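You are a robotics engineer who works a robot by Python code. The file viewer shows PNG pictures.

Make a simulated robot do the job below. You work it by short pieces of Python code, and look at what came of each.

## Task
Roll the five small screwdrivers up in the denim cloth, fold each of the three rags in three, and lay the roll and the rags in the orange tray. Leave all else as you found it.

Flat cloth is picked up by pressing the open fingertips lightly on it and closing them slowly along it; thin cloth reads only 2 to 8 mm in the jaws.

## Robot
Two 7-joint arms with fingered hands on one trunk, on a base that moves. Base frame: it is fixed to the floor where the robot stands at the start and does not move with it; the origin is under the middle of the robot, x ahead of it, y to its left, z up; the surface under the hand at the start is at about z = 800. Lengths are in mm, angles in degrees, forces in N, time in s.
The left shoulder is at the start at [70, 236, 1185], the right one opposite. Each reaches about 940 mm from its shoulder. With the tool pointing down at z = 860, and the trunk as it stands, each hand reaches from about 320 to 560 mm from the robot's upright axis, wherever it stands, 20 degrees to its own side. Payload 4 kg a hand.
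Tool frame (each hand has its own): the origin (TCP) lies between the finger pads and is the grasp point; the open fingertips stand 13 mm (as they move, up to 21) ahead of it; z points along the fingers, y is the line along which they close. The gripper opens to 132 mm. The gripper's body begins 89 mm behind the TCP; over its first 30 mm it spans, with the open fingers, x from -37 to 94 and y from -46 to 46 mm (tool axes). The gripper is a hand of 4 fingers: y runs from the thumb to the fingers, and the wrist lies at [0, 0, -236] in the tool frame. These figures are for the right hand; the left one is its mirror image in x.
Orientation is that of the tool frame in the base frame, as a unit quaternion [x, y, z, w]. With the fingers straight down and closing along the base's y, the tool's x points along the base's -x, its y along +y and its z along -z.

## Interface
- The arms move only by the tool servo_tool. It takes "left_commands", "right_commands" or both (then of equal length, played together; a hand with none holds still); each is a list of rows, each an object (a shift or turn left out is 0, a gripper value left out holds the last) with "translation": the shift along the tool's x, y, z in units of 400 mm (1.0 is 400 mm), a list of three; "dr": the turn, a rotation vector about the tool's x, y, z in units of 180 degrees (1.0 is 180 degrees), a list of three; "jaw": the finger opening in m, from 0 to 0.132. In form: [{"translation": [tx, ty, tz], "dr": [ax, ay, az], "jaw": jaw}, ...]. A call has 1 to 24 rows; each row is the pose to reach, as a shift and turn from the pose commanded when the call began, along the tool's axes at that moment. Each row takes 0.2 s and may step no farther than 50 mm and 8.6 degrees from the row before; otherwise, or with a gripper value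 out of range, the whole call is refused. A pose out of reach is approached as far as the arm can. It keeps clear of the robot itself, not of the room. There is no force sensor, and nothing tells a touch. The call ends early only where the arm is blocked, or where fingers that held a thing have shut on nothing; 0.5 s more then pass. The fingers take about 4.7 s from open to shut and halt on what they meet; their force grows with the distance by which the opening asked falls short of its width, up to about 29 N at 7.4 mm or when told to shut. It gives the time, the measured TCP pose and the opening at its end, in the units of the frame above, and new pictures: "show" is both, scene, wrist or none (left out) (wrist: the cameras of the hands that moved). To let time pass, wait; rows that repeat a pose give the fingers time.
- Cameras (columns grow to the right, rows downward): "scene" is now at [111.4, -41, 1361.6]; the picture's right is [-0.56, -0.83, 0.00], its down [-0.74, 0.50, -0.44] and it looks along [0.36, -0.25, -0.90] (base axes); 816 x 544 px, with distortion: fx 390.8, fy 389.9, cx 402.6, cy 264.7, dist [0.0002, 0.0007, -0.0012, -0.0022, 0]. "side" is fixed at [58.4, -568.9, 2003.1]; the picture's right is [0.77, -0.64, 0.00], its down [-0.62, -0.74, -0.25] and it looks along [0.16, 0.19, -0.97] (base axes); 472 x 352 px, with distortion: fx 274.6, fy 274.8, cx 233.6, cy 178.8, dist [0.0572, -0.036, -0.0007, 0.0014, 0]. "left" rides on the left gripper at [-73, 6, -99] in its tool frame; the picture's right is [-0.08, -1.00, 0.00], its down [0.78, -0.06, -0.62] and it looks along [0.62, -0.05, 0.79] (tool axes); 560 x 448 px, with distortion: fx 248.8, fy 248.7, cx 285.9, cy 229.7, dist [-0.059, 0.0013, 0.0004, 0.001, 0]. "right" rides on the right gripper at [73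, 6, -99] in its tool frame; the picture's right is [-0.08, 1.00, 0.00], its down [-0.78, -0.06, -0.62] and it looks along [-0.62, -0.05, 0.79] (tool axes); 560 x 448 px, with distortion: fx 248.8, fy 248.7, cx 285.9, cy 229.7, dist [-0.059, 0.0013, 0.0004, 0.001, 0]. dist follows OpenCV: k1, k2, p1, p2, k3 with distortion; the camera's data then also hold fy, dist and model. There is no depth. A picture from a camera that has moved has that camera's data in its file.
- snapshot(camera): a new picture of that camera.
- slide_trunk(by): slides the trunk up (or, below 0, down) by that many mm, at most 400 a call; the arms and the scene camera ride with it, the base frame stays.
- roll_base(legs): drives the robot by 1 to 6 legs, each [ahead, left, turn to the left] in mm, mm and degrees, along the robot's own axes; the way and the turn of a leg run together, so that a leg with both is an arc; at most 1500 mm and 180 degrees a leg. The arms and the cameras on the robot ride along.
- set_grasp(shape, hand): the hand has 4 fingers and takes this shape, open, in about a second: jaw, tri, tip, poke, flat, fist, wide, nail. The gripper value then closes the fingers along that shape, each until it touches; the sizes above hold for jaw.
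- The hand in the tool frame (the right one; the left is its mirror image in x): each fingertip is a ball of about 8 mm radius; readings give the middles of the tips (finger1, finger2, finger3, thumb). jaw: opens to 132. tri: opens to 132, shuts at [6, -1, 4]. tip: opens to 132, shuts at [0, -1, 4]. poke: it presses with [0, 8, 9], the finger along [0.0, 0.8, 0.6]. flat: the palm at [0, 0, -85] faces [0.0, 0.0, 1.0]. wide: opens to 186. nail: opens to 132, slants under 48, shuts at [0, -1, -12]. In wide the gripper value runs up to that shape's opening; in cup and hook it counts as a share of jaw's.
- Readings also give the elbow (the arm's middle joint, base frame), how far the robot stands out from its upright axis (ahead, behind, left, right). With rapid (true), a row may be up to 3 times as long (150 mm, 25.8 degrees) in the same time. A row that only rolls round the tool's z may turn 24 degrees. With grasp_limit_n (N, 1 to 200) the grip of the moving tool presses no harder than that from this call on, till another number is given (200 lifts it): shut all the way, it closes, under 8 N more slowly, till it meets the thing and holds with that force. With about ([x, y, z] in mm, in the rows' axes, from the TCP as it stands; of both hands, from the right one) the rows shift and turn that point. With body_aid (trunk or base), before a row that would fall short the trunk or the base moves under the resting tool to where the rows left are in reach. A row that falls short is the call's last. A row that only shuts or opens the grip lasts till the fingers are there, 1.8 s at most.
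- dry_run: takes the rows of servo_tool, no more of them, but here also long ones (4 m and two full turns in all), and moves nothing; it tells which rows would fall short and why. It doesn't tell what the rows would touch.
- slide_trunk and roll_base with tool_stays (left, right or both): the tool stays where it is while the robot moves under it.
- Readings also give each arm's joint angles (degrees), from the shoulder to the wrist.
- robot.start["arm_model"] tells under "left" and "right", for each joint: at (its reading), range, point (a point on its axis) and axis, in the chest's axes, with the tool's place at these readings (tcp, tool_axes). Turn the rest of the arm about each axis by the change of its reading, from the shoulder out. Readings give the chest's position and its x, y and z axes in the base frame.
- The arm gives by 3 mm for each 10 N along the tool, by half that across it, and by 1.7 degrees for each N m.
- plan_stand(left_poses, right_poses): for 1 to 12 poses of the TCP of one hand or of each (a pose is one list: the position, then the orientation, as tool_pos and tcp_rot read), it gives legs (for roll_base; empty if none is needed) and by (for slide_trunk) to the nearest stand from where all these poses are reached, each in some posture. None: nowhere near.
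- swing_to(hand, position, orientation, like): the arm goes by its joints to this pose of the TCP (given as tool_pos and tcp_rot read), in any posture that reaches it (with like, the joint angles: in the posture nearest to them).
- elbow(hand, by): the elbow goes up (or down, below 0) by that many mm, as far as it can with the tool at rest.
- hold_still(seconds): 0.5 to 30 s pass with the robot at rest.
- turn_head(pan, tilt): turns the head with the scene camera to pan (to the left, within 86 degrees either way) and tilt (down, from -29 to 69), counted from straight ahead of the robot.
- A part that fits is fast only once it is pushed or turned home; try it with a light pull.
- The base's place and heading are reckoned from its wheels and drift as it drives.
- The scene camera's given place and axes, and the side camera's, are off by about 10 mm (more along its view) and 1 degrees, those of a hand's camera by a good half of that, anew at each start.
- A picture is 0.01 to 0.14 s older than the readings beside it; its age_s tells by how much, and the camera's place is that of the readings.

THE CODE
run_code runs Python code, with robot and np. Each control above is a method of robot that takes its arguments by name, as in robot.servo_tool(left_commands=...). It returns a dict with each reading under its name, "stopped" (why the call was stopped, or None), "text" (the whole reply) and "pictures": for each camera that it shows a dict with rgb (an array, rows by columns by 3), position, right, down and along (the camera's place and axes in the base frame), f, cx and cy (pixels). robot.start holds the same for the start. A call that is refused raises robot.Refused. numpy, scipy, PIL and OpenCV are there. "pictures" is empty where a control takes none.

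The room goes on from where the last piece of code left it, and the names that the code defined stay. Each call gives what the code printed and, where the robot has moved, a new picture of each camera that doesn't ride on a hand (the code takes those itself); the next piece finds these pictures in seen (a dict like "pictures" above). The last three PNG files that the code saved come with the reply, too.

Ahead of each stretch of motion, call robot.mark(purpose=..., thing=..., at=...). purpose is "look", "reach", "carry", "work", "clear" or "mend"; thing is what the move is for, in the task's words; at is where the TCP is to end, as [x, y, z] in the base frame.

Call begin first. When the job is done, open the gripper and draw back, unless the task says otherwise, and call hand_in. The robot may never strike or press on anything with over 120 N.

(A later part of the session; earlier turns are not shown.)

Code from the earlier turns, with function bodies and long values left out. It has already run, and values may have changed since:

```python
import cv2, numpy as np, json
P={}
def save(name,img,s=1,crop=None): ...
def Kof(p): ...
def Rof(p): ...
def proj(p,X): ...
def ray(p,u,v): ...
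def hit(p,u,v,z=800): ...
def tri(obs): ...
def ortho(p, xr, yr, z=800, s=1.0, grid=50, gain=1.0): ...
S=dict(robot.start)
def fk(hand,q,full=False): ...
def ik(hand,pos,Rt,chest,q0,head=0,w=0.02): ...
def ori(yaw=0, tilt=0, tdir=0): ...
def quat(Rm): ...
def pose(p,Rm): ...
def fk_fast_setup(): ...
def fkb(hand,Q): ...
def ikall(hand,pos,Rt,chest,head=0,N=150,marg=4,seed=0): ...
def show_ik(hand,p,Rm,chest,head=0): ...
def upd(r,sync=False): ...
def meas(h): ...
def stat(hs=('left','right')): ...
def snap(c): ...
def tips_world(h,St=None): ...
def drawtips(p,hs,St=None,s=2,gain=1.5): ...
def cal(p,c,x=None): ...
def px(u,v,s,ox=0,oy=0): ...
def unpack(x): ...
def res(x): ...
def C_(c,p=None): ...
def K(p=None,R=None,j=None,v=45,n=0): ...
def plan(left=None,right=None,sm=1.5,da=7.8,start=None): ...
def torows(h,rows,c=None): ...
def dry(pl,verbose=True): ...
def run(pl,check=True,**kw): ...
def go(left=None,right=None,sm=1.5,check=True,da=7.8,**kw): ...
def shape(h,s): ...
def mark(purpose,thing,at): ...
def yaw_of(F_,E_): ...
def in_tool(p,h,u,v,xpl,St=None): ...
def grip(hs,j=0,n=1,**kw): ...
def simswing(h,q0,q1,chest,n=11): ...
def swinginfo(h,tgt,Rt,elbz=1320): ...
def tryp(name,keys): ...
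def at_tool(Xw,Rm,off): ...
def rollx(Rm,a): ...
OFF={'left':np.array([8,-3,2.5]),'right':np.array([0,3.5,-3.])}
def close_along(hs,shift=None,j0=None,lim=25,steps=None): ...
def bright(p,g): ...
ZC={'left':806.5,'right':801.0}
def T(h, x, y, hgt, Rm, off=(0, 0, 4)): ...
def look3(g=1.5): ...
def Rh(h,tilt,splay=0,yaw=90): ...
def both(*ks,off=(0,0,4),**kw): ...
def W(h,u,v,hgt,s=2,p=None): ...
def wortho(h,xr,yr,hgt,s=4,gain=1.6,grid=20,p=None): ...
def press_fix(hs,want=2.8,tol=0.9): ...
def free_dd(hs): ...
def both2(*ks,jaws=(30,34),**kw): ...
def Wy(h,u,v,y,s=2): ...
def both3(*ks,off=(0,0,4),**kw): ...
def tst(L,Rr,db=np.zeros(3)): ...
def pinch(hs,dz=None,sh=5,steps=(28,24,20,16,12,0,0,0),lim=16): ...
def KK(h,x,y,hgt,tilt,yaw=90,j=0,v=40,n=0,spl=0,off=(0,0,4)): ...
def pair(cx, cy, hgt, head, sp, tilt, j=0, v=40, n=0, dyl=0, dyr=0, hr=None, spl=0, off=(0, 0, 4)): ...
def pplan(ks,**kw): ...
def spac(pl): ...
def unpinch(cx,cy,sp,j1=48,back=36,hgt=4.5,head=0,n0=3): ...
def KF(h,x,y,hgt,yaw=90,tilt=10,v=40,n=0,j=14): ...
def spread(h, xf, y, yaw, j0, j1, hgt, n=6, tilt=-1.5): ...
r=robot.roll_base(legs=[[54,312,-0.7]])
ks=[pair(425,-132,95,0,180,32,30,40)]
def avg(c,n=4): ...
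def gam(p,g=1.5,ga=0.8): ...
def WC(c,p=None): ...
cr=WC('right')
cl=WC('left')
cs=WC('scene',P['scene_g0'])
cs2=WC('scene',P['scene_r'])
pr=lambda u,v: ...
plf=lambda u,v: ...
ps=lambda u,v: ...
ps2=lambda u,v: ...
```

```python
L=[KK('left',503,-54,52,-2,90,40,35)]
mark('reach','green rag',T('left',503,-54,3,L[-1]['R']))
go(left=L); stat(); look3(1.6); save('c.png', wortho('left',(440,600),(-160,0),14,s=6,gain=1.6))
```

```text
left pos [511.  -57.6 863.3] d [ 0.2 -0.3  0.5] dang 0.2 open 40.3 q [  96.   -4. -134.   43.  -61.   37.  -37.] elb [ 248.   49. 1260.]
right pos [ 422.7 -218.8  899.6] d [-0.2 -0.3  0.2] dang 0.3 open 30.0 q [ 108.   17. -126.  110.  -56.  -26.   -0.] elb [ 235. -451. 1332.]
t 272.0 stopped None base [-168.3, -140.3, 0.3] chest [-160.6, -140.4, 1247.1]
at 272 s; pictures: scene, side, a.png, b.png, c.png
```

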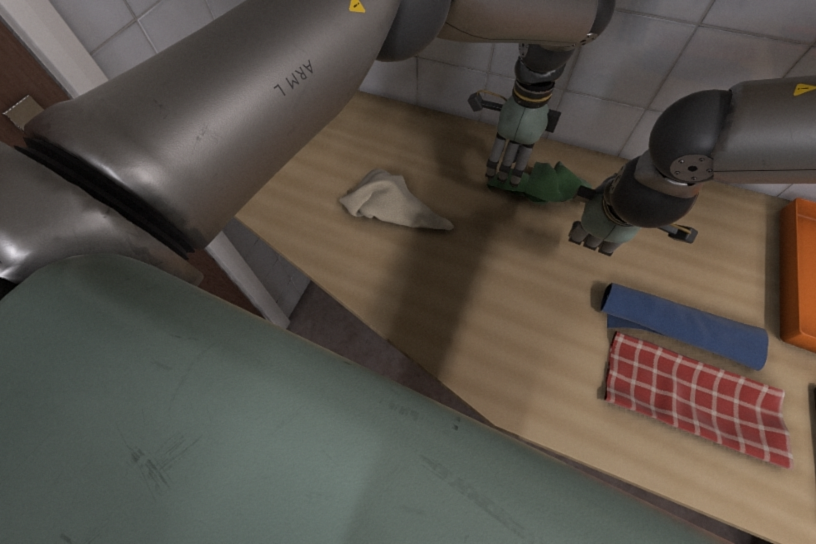

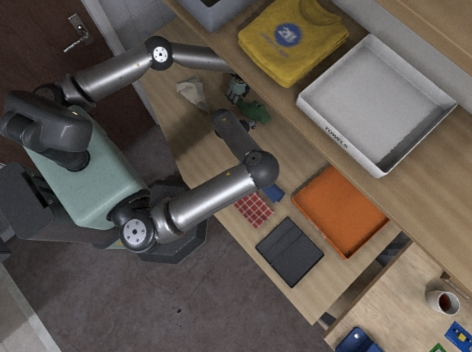

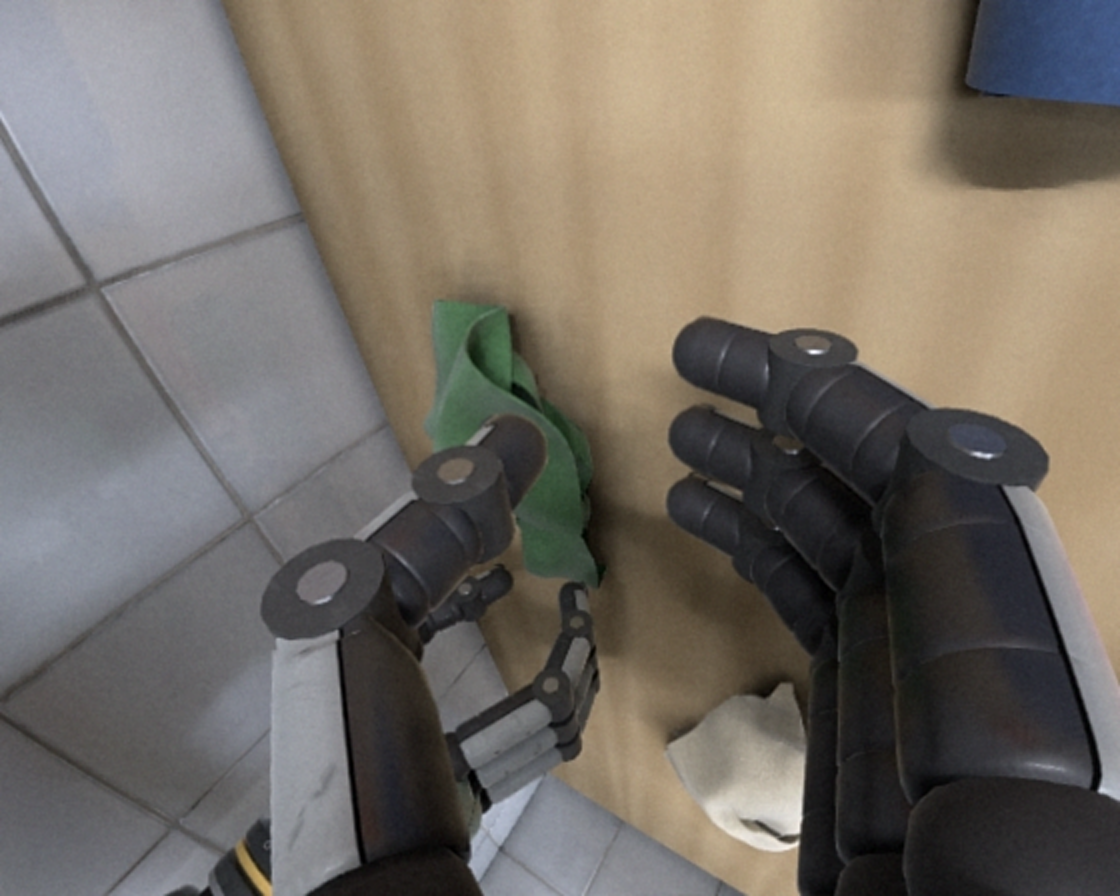

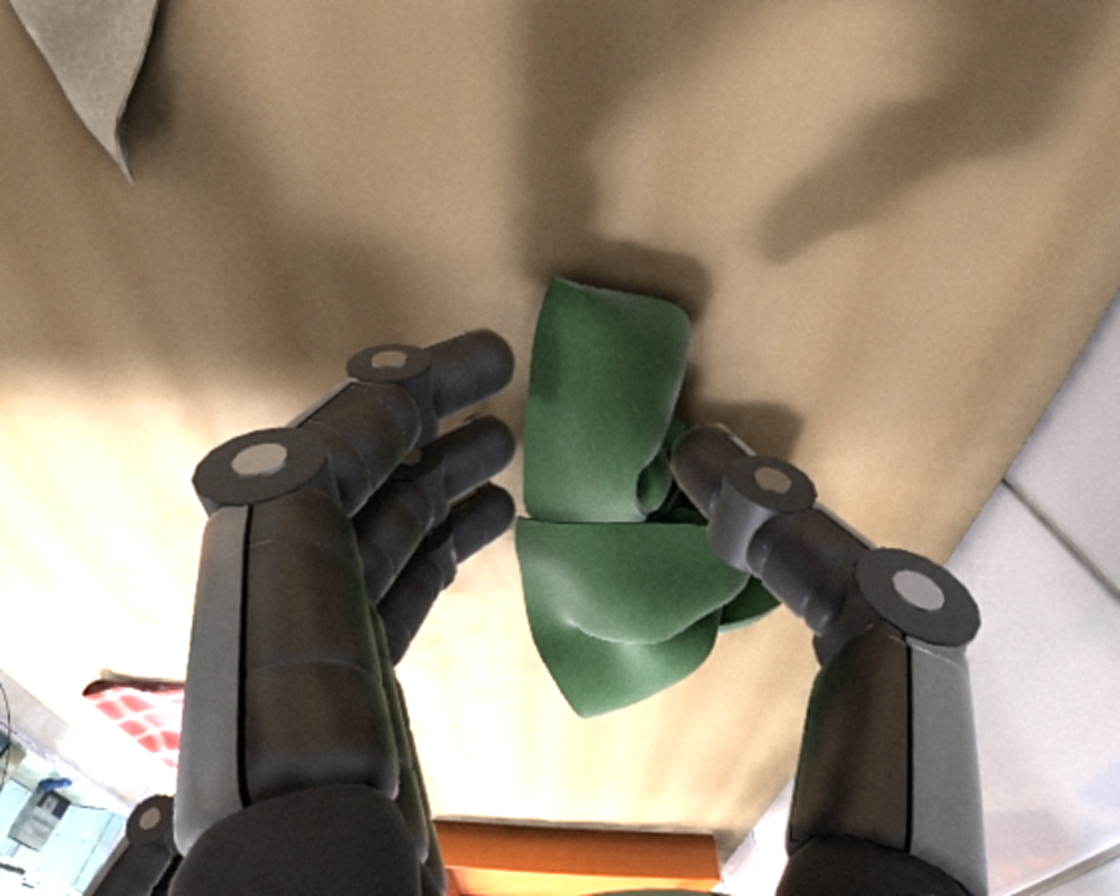

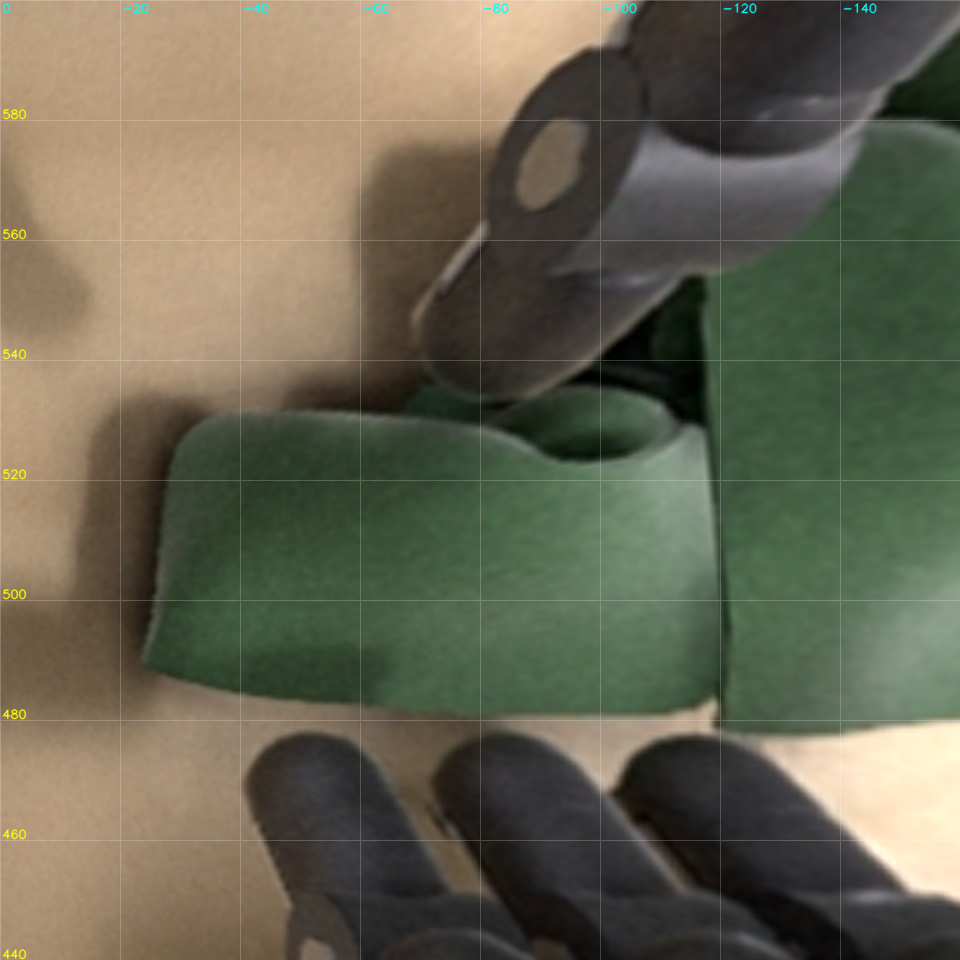

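```python
L=[KK('left',495,-56,24,2,90,31,22),KK('left',495,-56,5,2,90,31,9)]
go(left=L,sm=1.0); stat(['left']); snap('left'); save('c.png',bright(P['left'],1.7),2)
pinch(['left'],sh=8,steps=(27,23,19,15,12,0,0,0),lim=14)
stat(['left']); look3(1.7); print(S['left_fingertips'])
```

```text
left pos [502.5 -59.4 815.3] d [-0.  -0.1 -0.5] dang 0.1 open 25.5 q [  91.    0. -126.   48.  -60.   22.  -36.] elb [ 251.   74. 1235.]
t 273.4 stopped None base [-168.3, -140.3, 0.4] chest [-160.6, -140.3, 1247.6]
left pos [510.3 -59.5 816.2] d [-0.2 -0.2  0.4] dang 0.1 open 8.0 q [  90.   -2. -128.   44.  -60.   24.  -37.] elb [ 250.   63. 1231.]
t 275.5 stopped None base [-168.3, -140.3, 0.3] chest [-160.7, -140.4, 1247.6]
[[-23.3, 8.2, 2.6], [0.3, 12.3, 5.1], [23.7, 6.4, 3.3], [-0.4, -5.9, 0.7]]
at 275 s; pictures: scene, side, c.png, a.png, b.png
```

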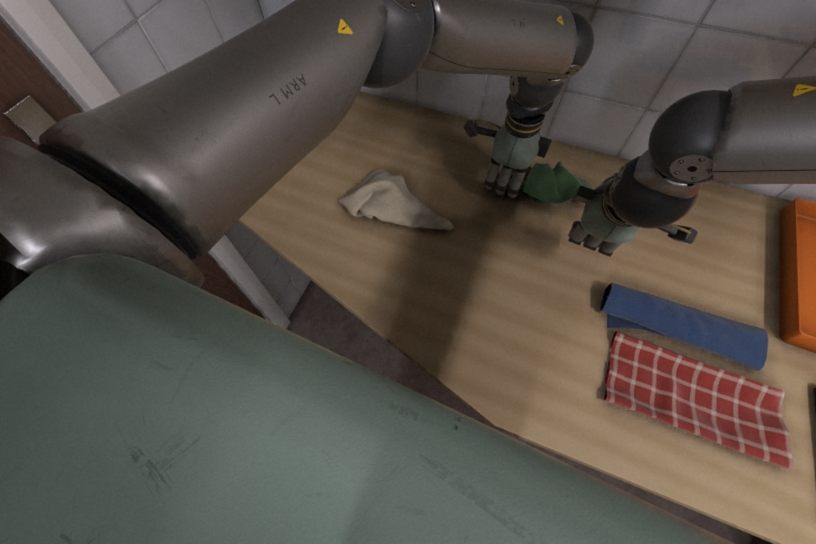

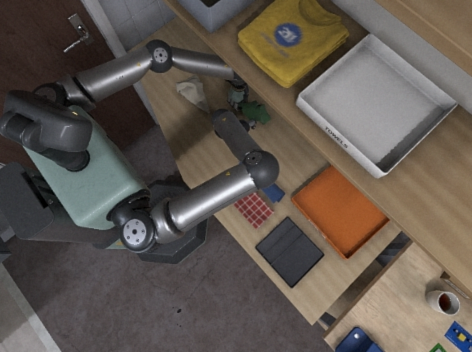

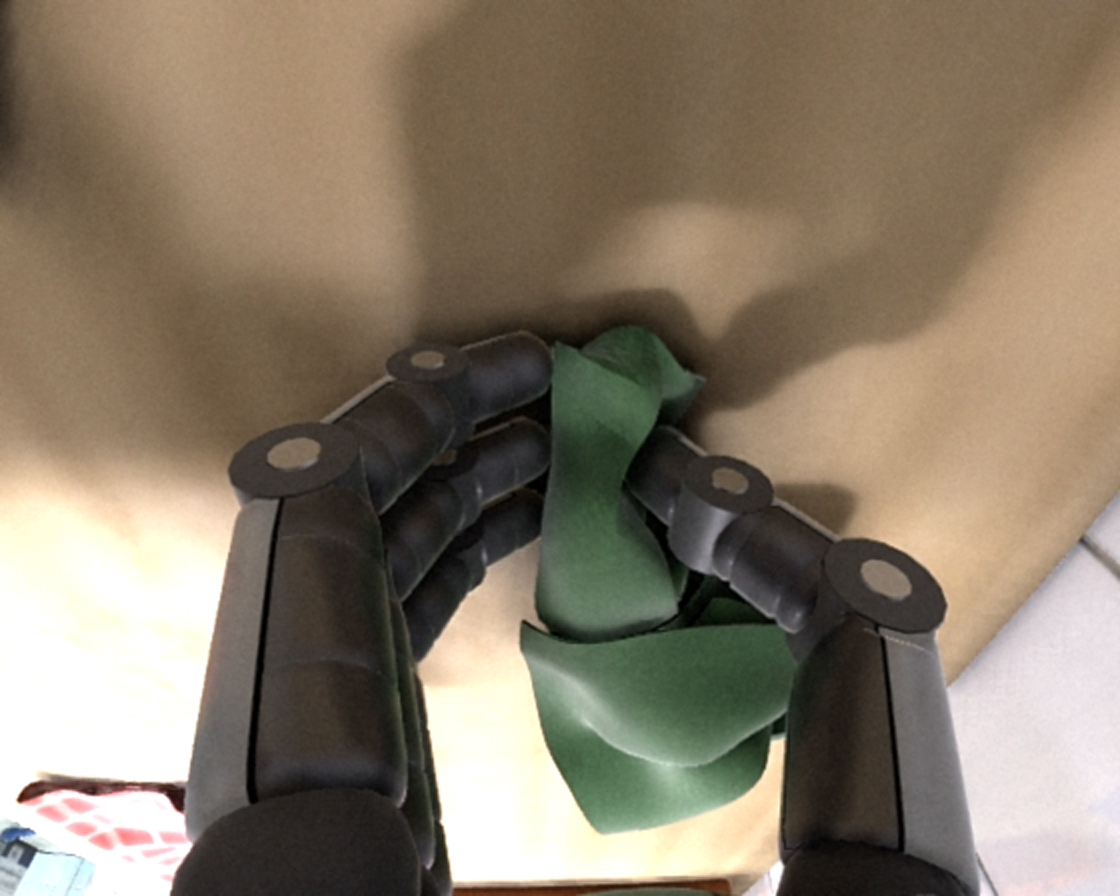

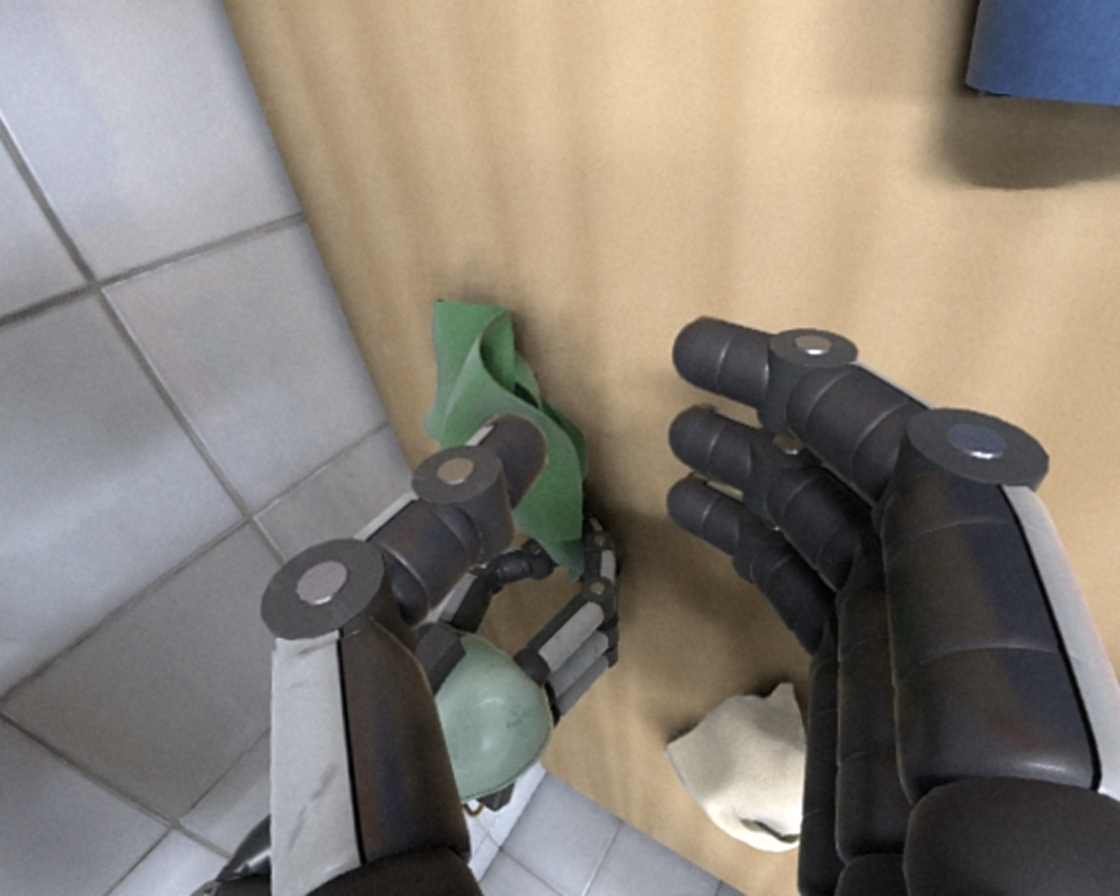

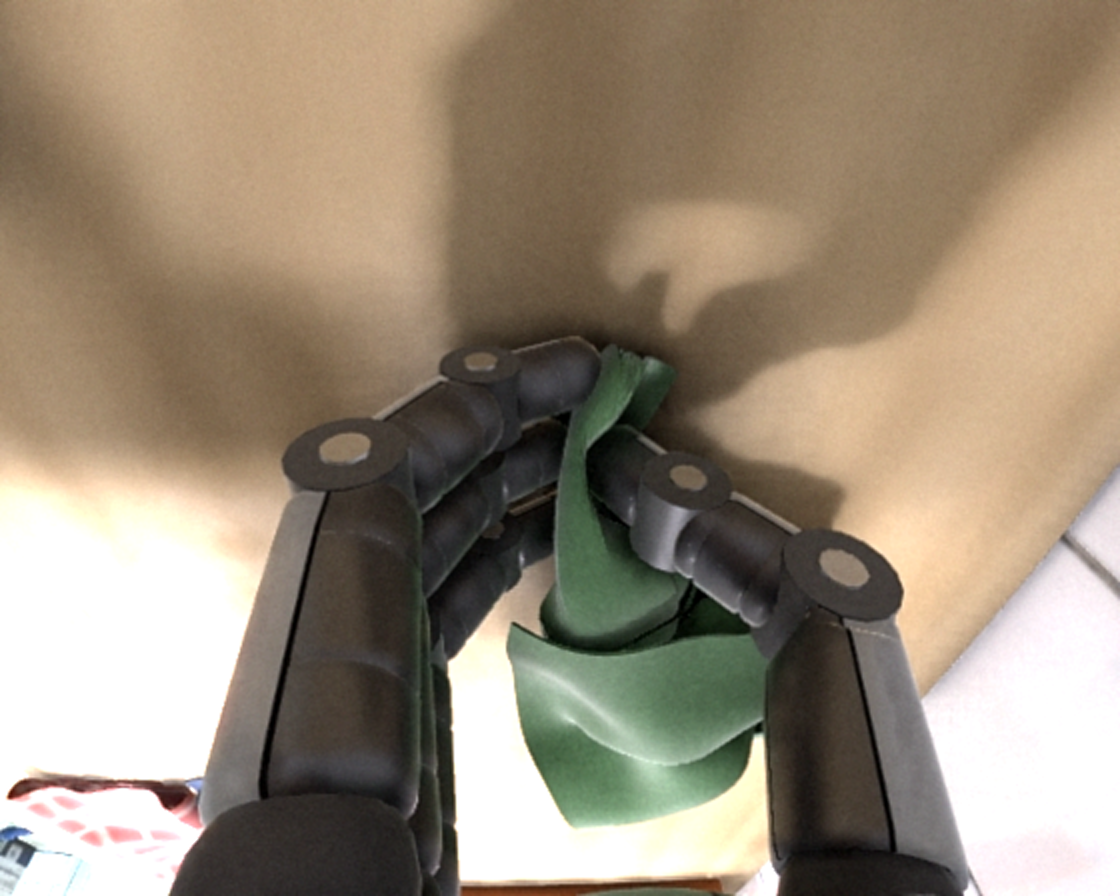

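```python
L=[KK('left',498,-54,40,5,90,0,16),KK('left',440,-50,150,22,90,0,36),KK('left',350,-70,270,25,90,0,36)]
Rr=[KK('right',415,-235,100,30,90,44,16),KK('right',375,-270,120,18,90,44,36),KK('right',345,-280,150,10,90,44,36)]
mark('work','green rag',L[-1]['p'])
try: go(L,Rr)
except RuntimeError as e: print(e)
stat(); look3(1.6); save('c.png',gam(P['scene'],1.6),4,crop=(400,60,700,340))
```

```text
left pos [ 355.5  -74.2 1080.8] d [-0.5 -0.9  0.4] dang 0.3 open 2.7 q [ 130.   20. -111.  120.  -69.    4.    7.] elb [ 168.  191. 1452.]
right pos [ 344.5 -277.3  955.1] d [ 0.2 -0.8  0.2] dang 0.3 open 43.7 q [ 118.   29. -122.  116.  -63.    4.   -6.] elb [ 194. -518. 1380.]
t 279.1 stopped None base [-168.3, -140.3, 0.3] chest [-161.7, -140.3, 1246.0]
at 281 s; pictures: scene, side, a.png, b.png, c.png
```

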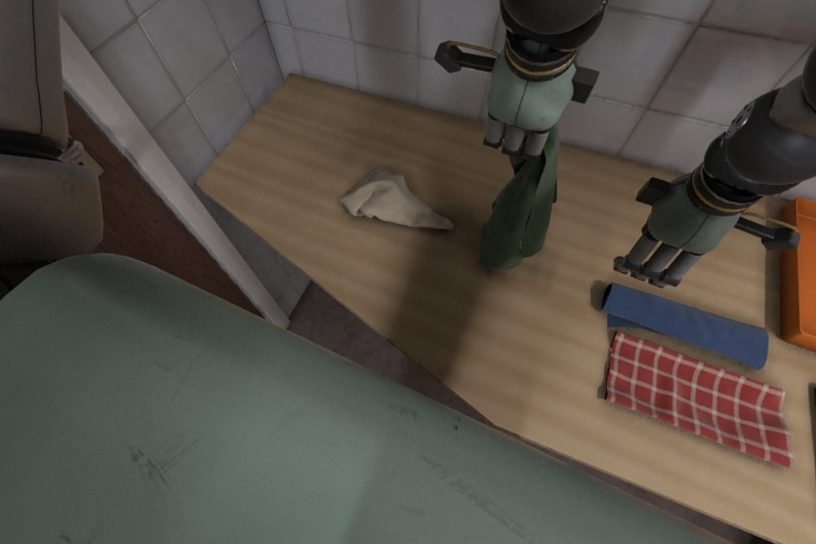

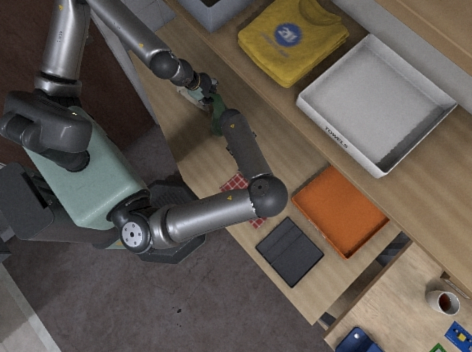

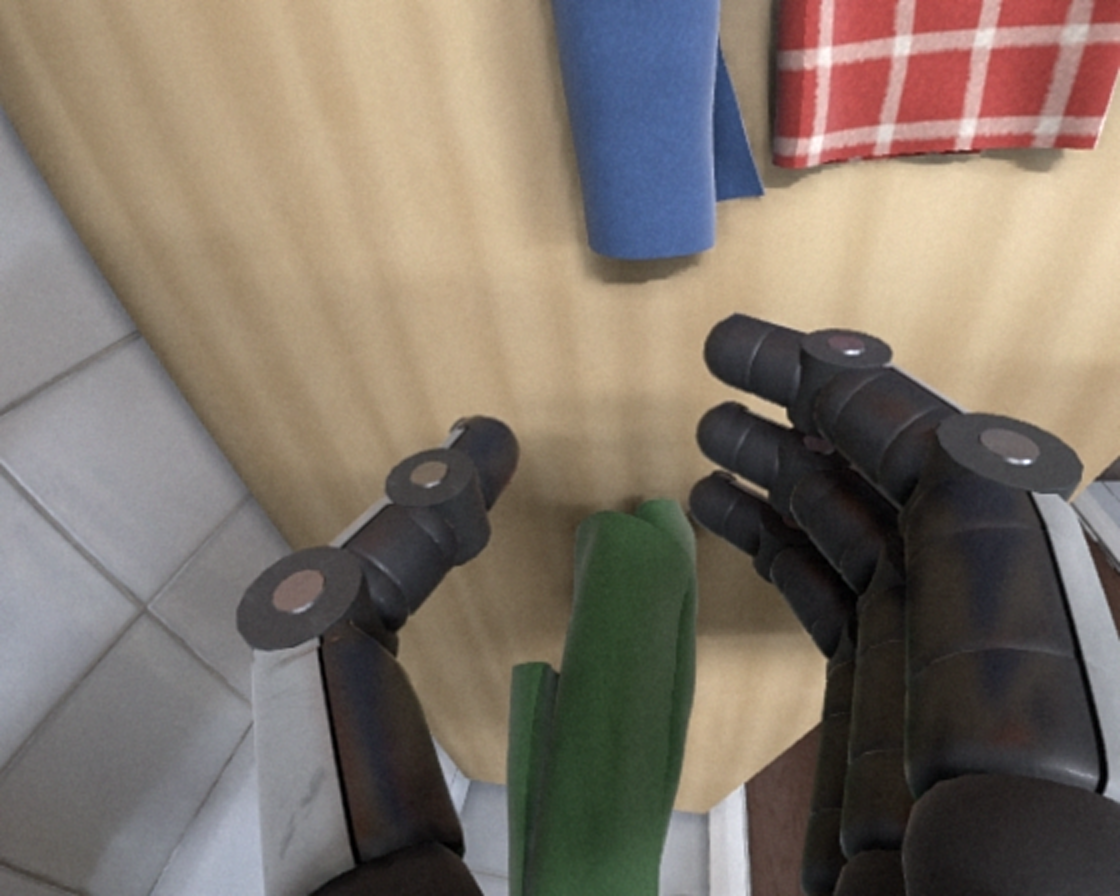

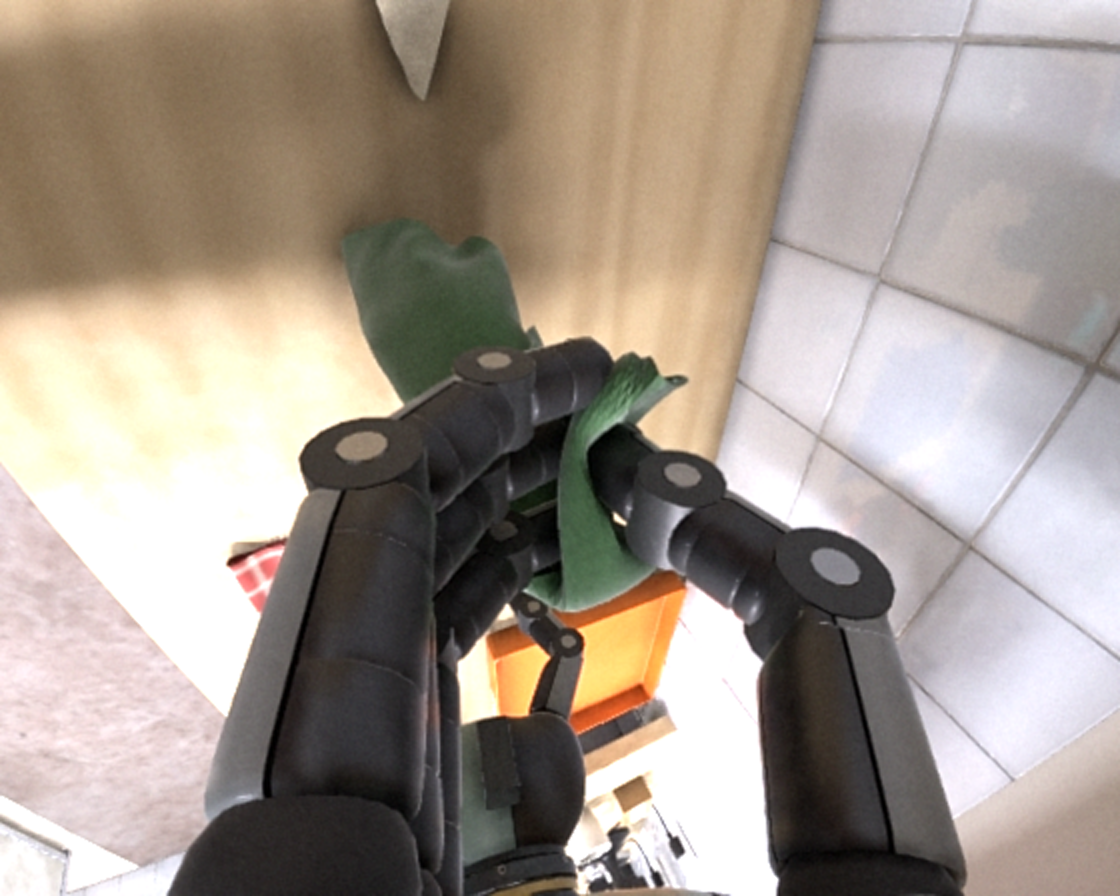

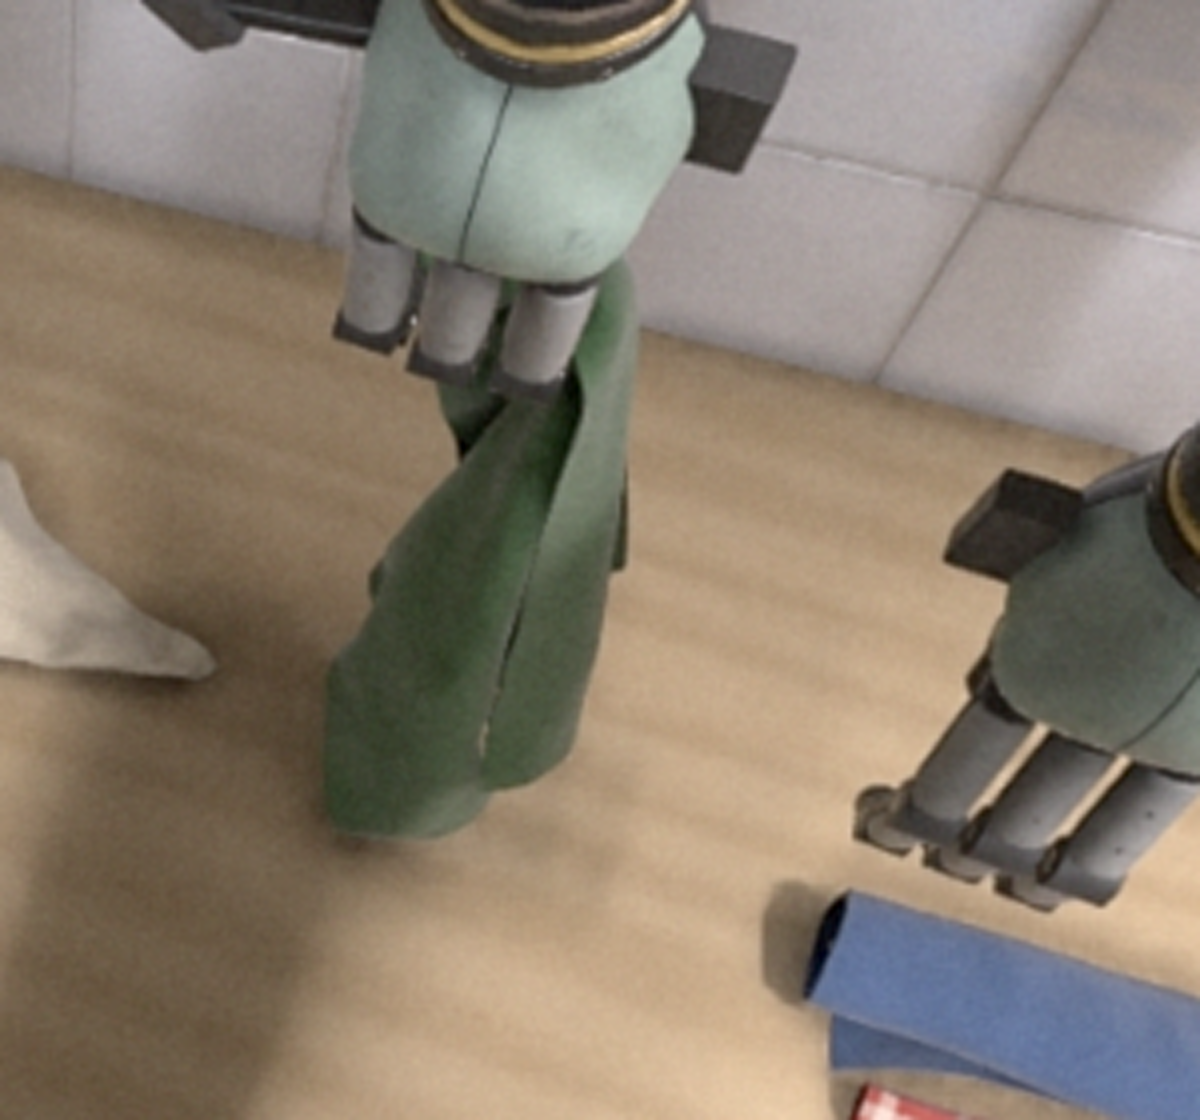

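```python
for c in('left','right','scene'): avg(c,5)
save('a.png',gam(P['right'],2.6),5,crop=(230,230,390,448))
save('b.png',gam(P['left'],1.9),7,crop=(155,95,305,225))
save('c.png',gam(P['scene'],2.6),7,crop=(465,115,585,280))
```

```text
at 281 s; pictures: a.png, b.png, c.png
```

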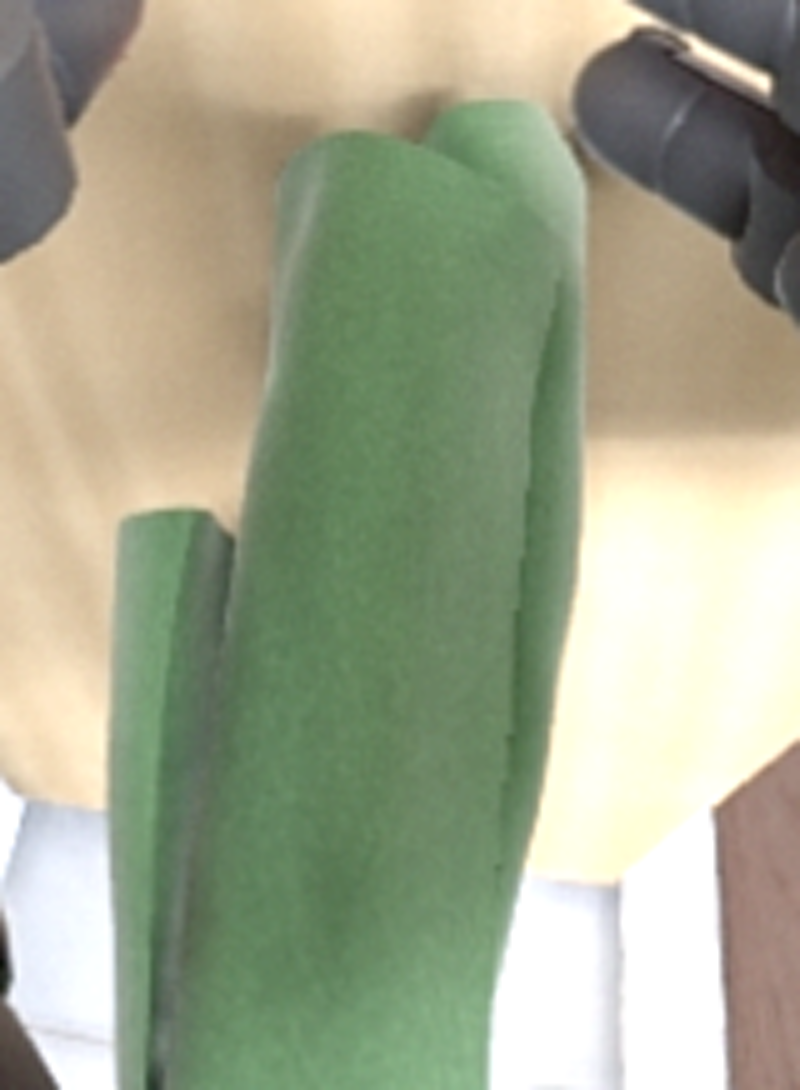

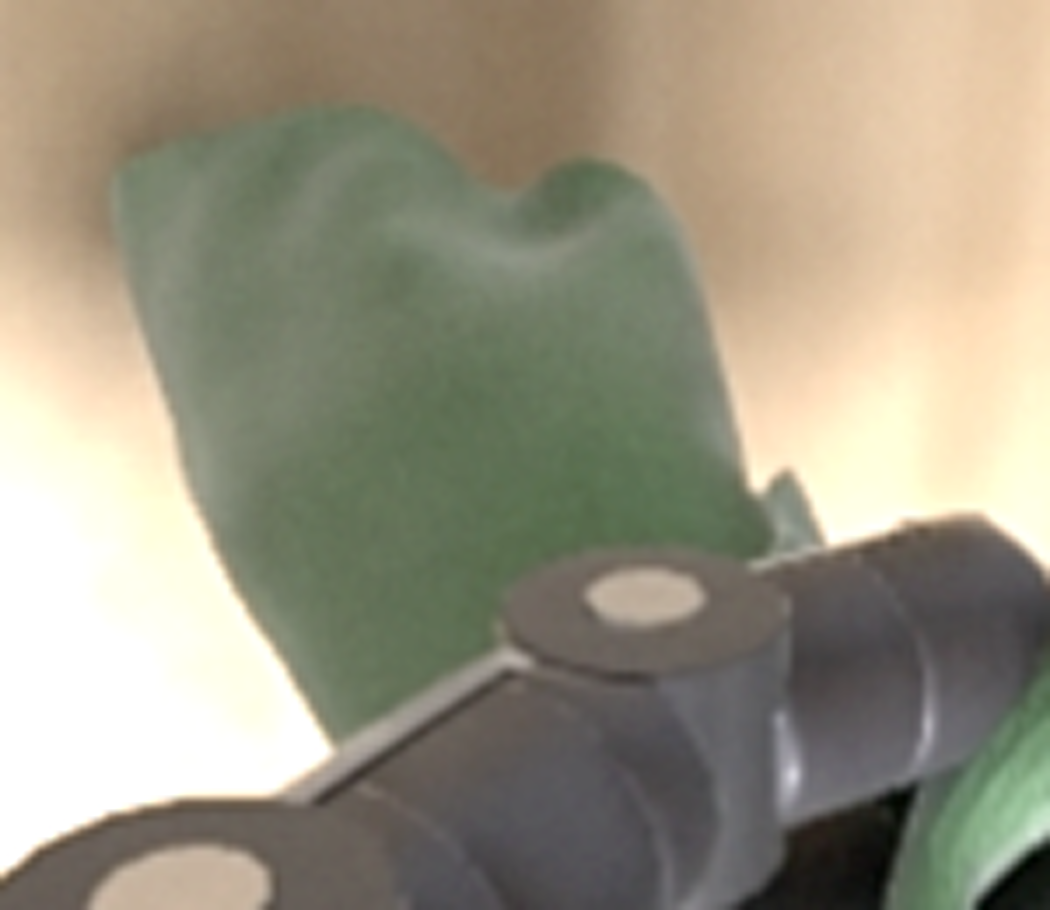

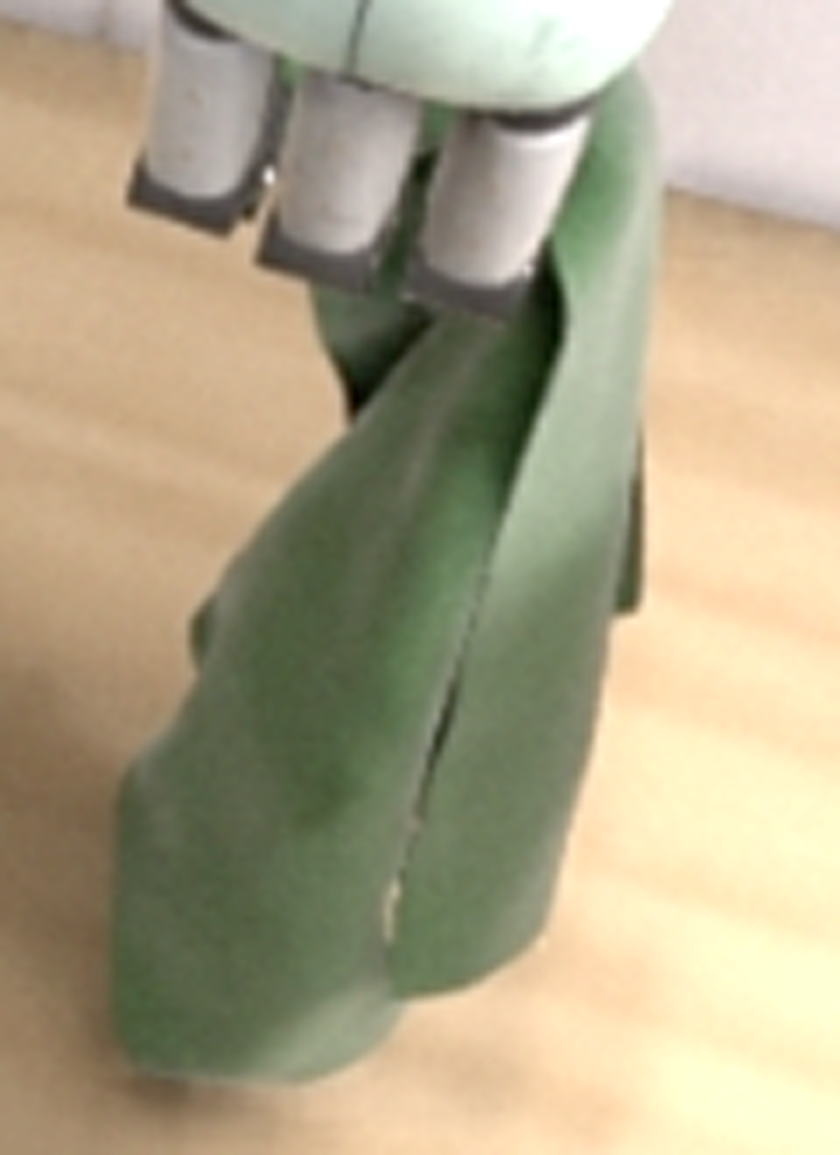

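```python
cr=WC('right'); cl=WC('left'); cs=WC('scene')
pr=lambda u,v:(cr,*px(u,v,5,230*5,230*5)); plf=lambda u,v:(cl,*px(u,v,7,155*7,95*7)); ps=lambda u,v:(cs,*px(u,v,7,465*7,115*7))
def curve_tri(A,B,n=60):
    # A,B: lists of (cam,u,v) along one edge in two pictures
    out=[]
    for a in A:
        best=None
        for b0,b1 in zip(B[:-1],B[1:]):
            for t in np.linspace(0,1,n):
                X,e=tri([a,(b0[0],b0[1]+(b1[1]-b0[1])*t,b0[2]+(b1[2]-b0[2])*t)])
                if best is None or e.sum()<best[1]: best=(X,e.sum())
        out.append(best)
    return out
print('c1',tri([pr(565,240),ps(392,997)]),tri([pr(555,225),ps(392,997)]))
for X in curve_tri([pr(562,275),pr(535,400),pr(520,600),pr(500,850),pr(490,1050)],[ps(392,997),ps(400,900),ps(420,800),ps(480,600),ps(530,420),ps(565,330)],20): print('edge',X)
for X in curve_tri([pr(490,180),pr(420,145),pr(350,132),pr(300,150)],[ps(392,997),ps(450,990),ps(500,970),ps(545,935),ps(555,880)],20): print('bottom',X)
print('c2',tri([pr(205,510),ps(638,610)]),tri([pr(120,520),ps(638,610)]))
print('low',tri([plf(115,172),ps(130,1065)]))
print(tips_world('left')[[1,3]]-OFF['left'])
```

```text
c1 (array([ 320.1, -137. ,  866.5]), array([3.7, 3.7])) (array([ 322.5, -137.2,  862.7]), array([3.9, 3.9]))
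edge (array([ 318.5, -135.5,  873.1]), np.float64(2.0))
edge (array([ 322.5, -128.9,  900.3]), np.float64(0.2))
edge (array([ 323.8, -123.1,  940.4]), np.float64(0.6))
edge (array([ 325.7, -119.8,  982.5]), np.float64(0.4))
edge (array([ 325.5, -117.7, 1009.9]), np.float64(0.2))
bottom (array([ 335.7, -136.7,  847.2]), np.float64(2.2))
bottom (array([ 350.1, -157.6,  856.5]), np.float64(0.2))
bottom (array([ 365.4, -163. ,  859.5]), np.float64(0.2))
bottom (array([ 375.3, -160.9,  863. ]), np.float64(2.0))
c2 (array([ 382.1, -151.2,  947.1]), array([2.6, 2.6])) (array([ 392.3, -150.9,  946. ]), array([4.1, 4.1]))
low (array([307.6, -82.2, 819.9]), array([2.5, 2.5]))
[[ 339.18152342  -71.28916989 1068.63278757]
 [ 353.01209082  -72.00062016 1079.95706433]]
at 281 s; pictures: none, as the robot has not moved
```

```python
def KS(h,x,y,hgt,head,pitch,j,v=40,n=0,back=0):
    # right hand, closing level; tool points to heading head, pitch down from level
    Rm=Rh(h,0,90-pitch,head); return K(T(h,x,y,hgt,Rm)-Rm[:,2]*back,Rm,j,v,n)
k=KS('right',365,-132,85,20,42,36,back=85); print(k['R'].round(2))
L=[KK('left',322,-70,278,22,140,0,30)]
Rr=[K(T('right',290,-235,150,Rh('right',4,22,58)),Rh('right',4,22,58),40,40),k]
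pl=plan(L,Rr); print(dry(pl),len(pl['left']))
show_ik('right',k['p'],k['R'],S['chest position'])
mark('reach','green rag',KS('right',365,-132,85,20,42,36)['p'])
run(pl); stat(); look3(1.8); save('c.png',gam(P['scene'],1.8),4,crop=(400,60,700,340))
```

```text
[[-0.63 -0.34  0.7 ]
 [-0.23  0.94  0.25]
 [-0.74  0.   -0.67]]
True 14
right [ 302.84883393 -151.12117448  945.55262397] 58 margin 9 [ 103.   13. -118.  135.  -73.  -55.  103.] elb [ 244. -423. 1309.] elb z 902..1443
left pos [ 328.5  -75.1 1088.5] d [-0.2 -0.7 -0. ] dang 0.5 open 1.9 q [ 138.    2. -120.  108.  -71.   27.   55.] elb [ 147.   81. 1495.]
right pos [ 303.5 -151.8  945.3] d [ 0.7 -0.7 -0.3] dang 0.3 open 36.1 q [ 104.   12. -119.  136.  -73.  -55.  105.] elb [ 244. -417. 1316.]
t 283.8 stopped None base [-168.3, -140.3, 0.3] chest [-162.0, -140.3, 1246.4]
at 284 s; pictures: scene, side, a.png, b.png, c.png
```

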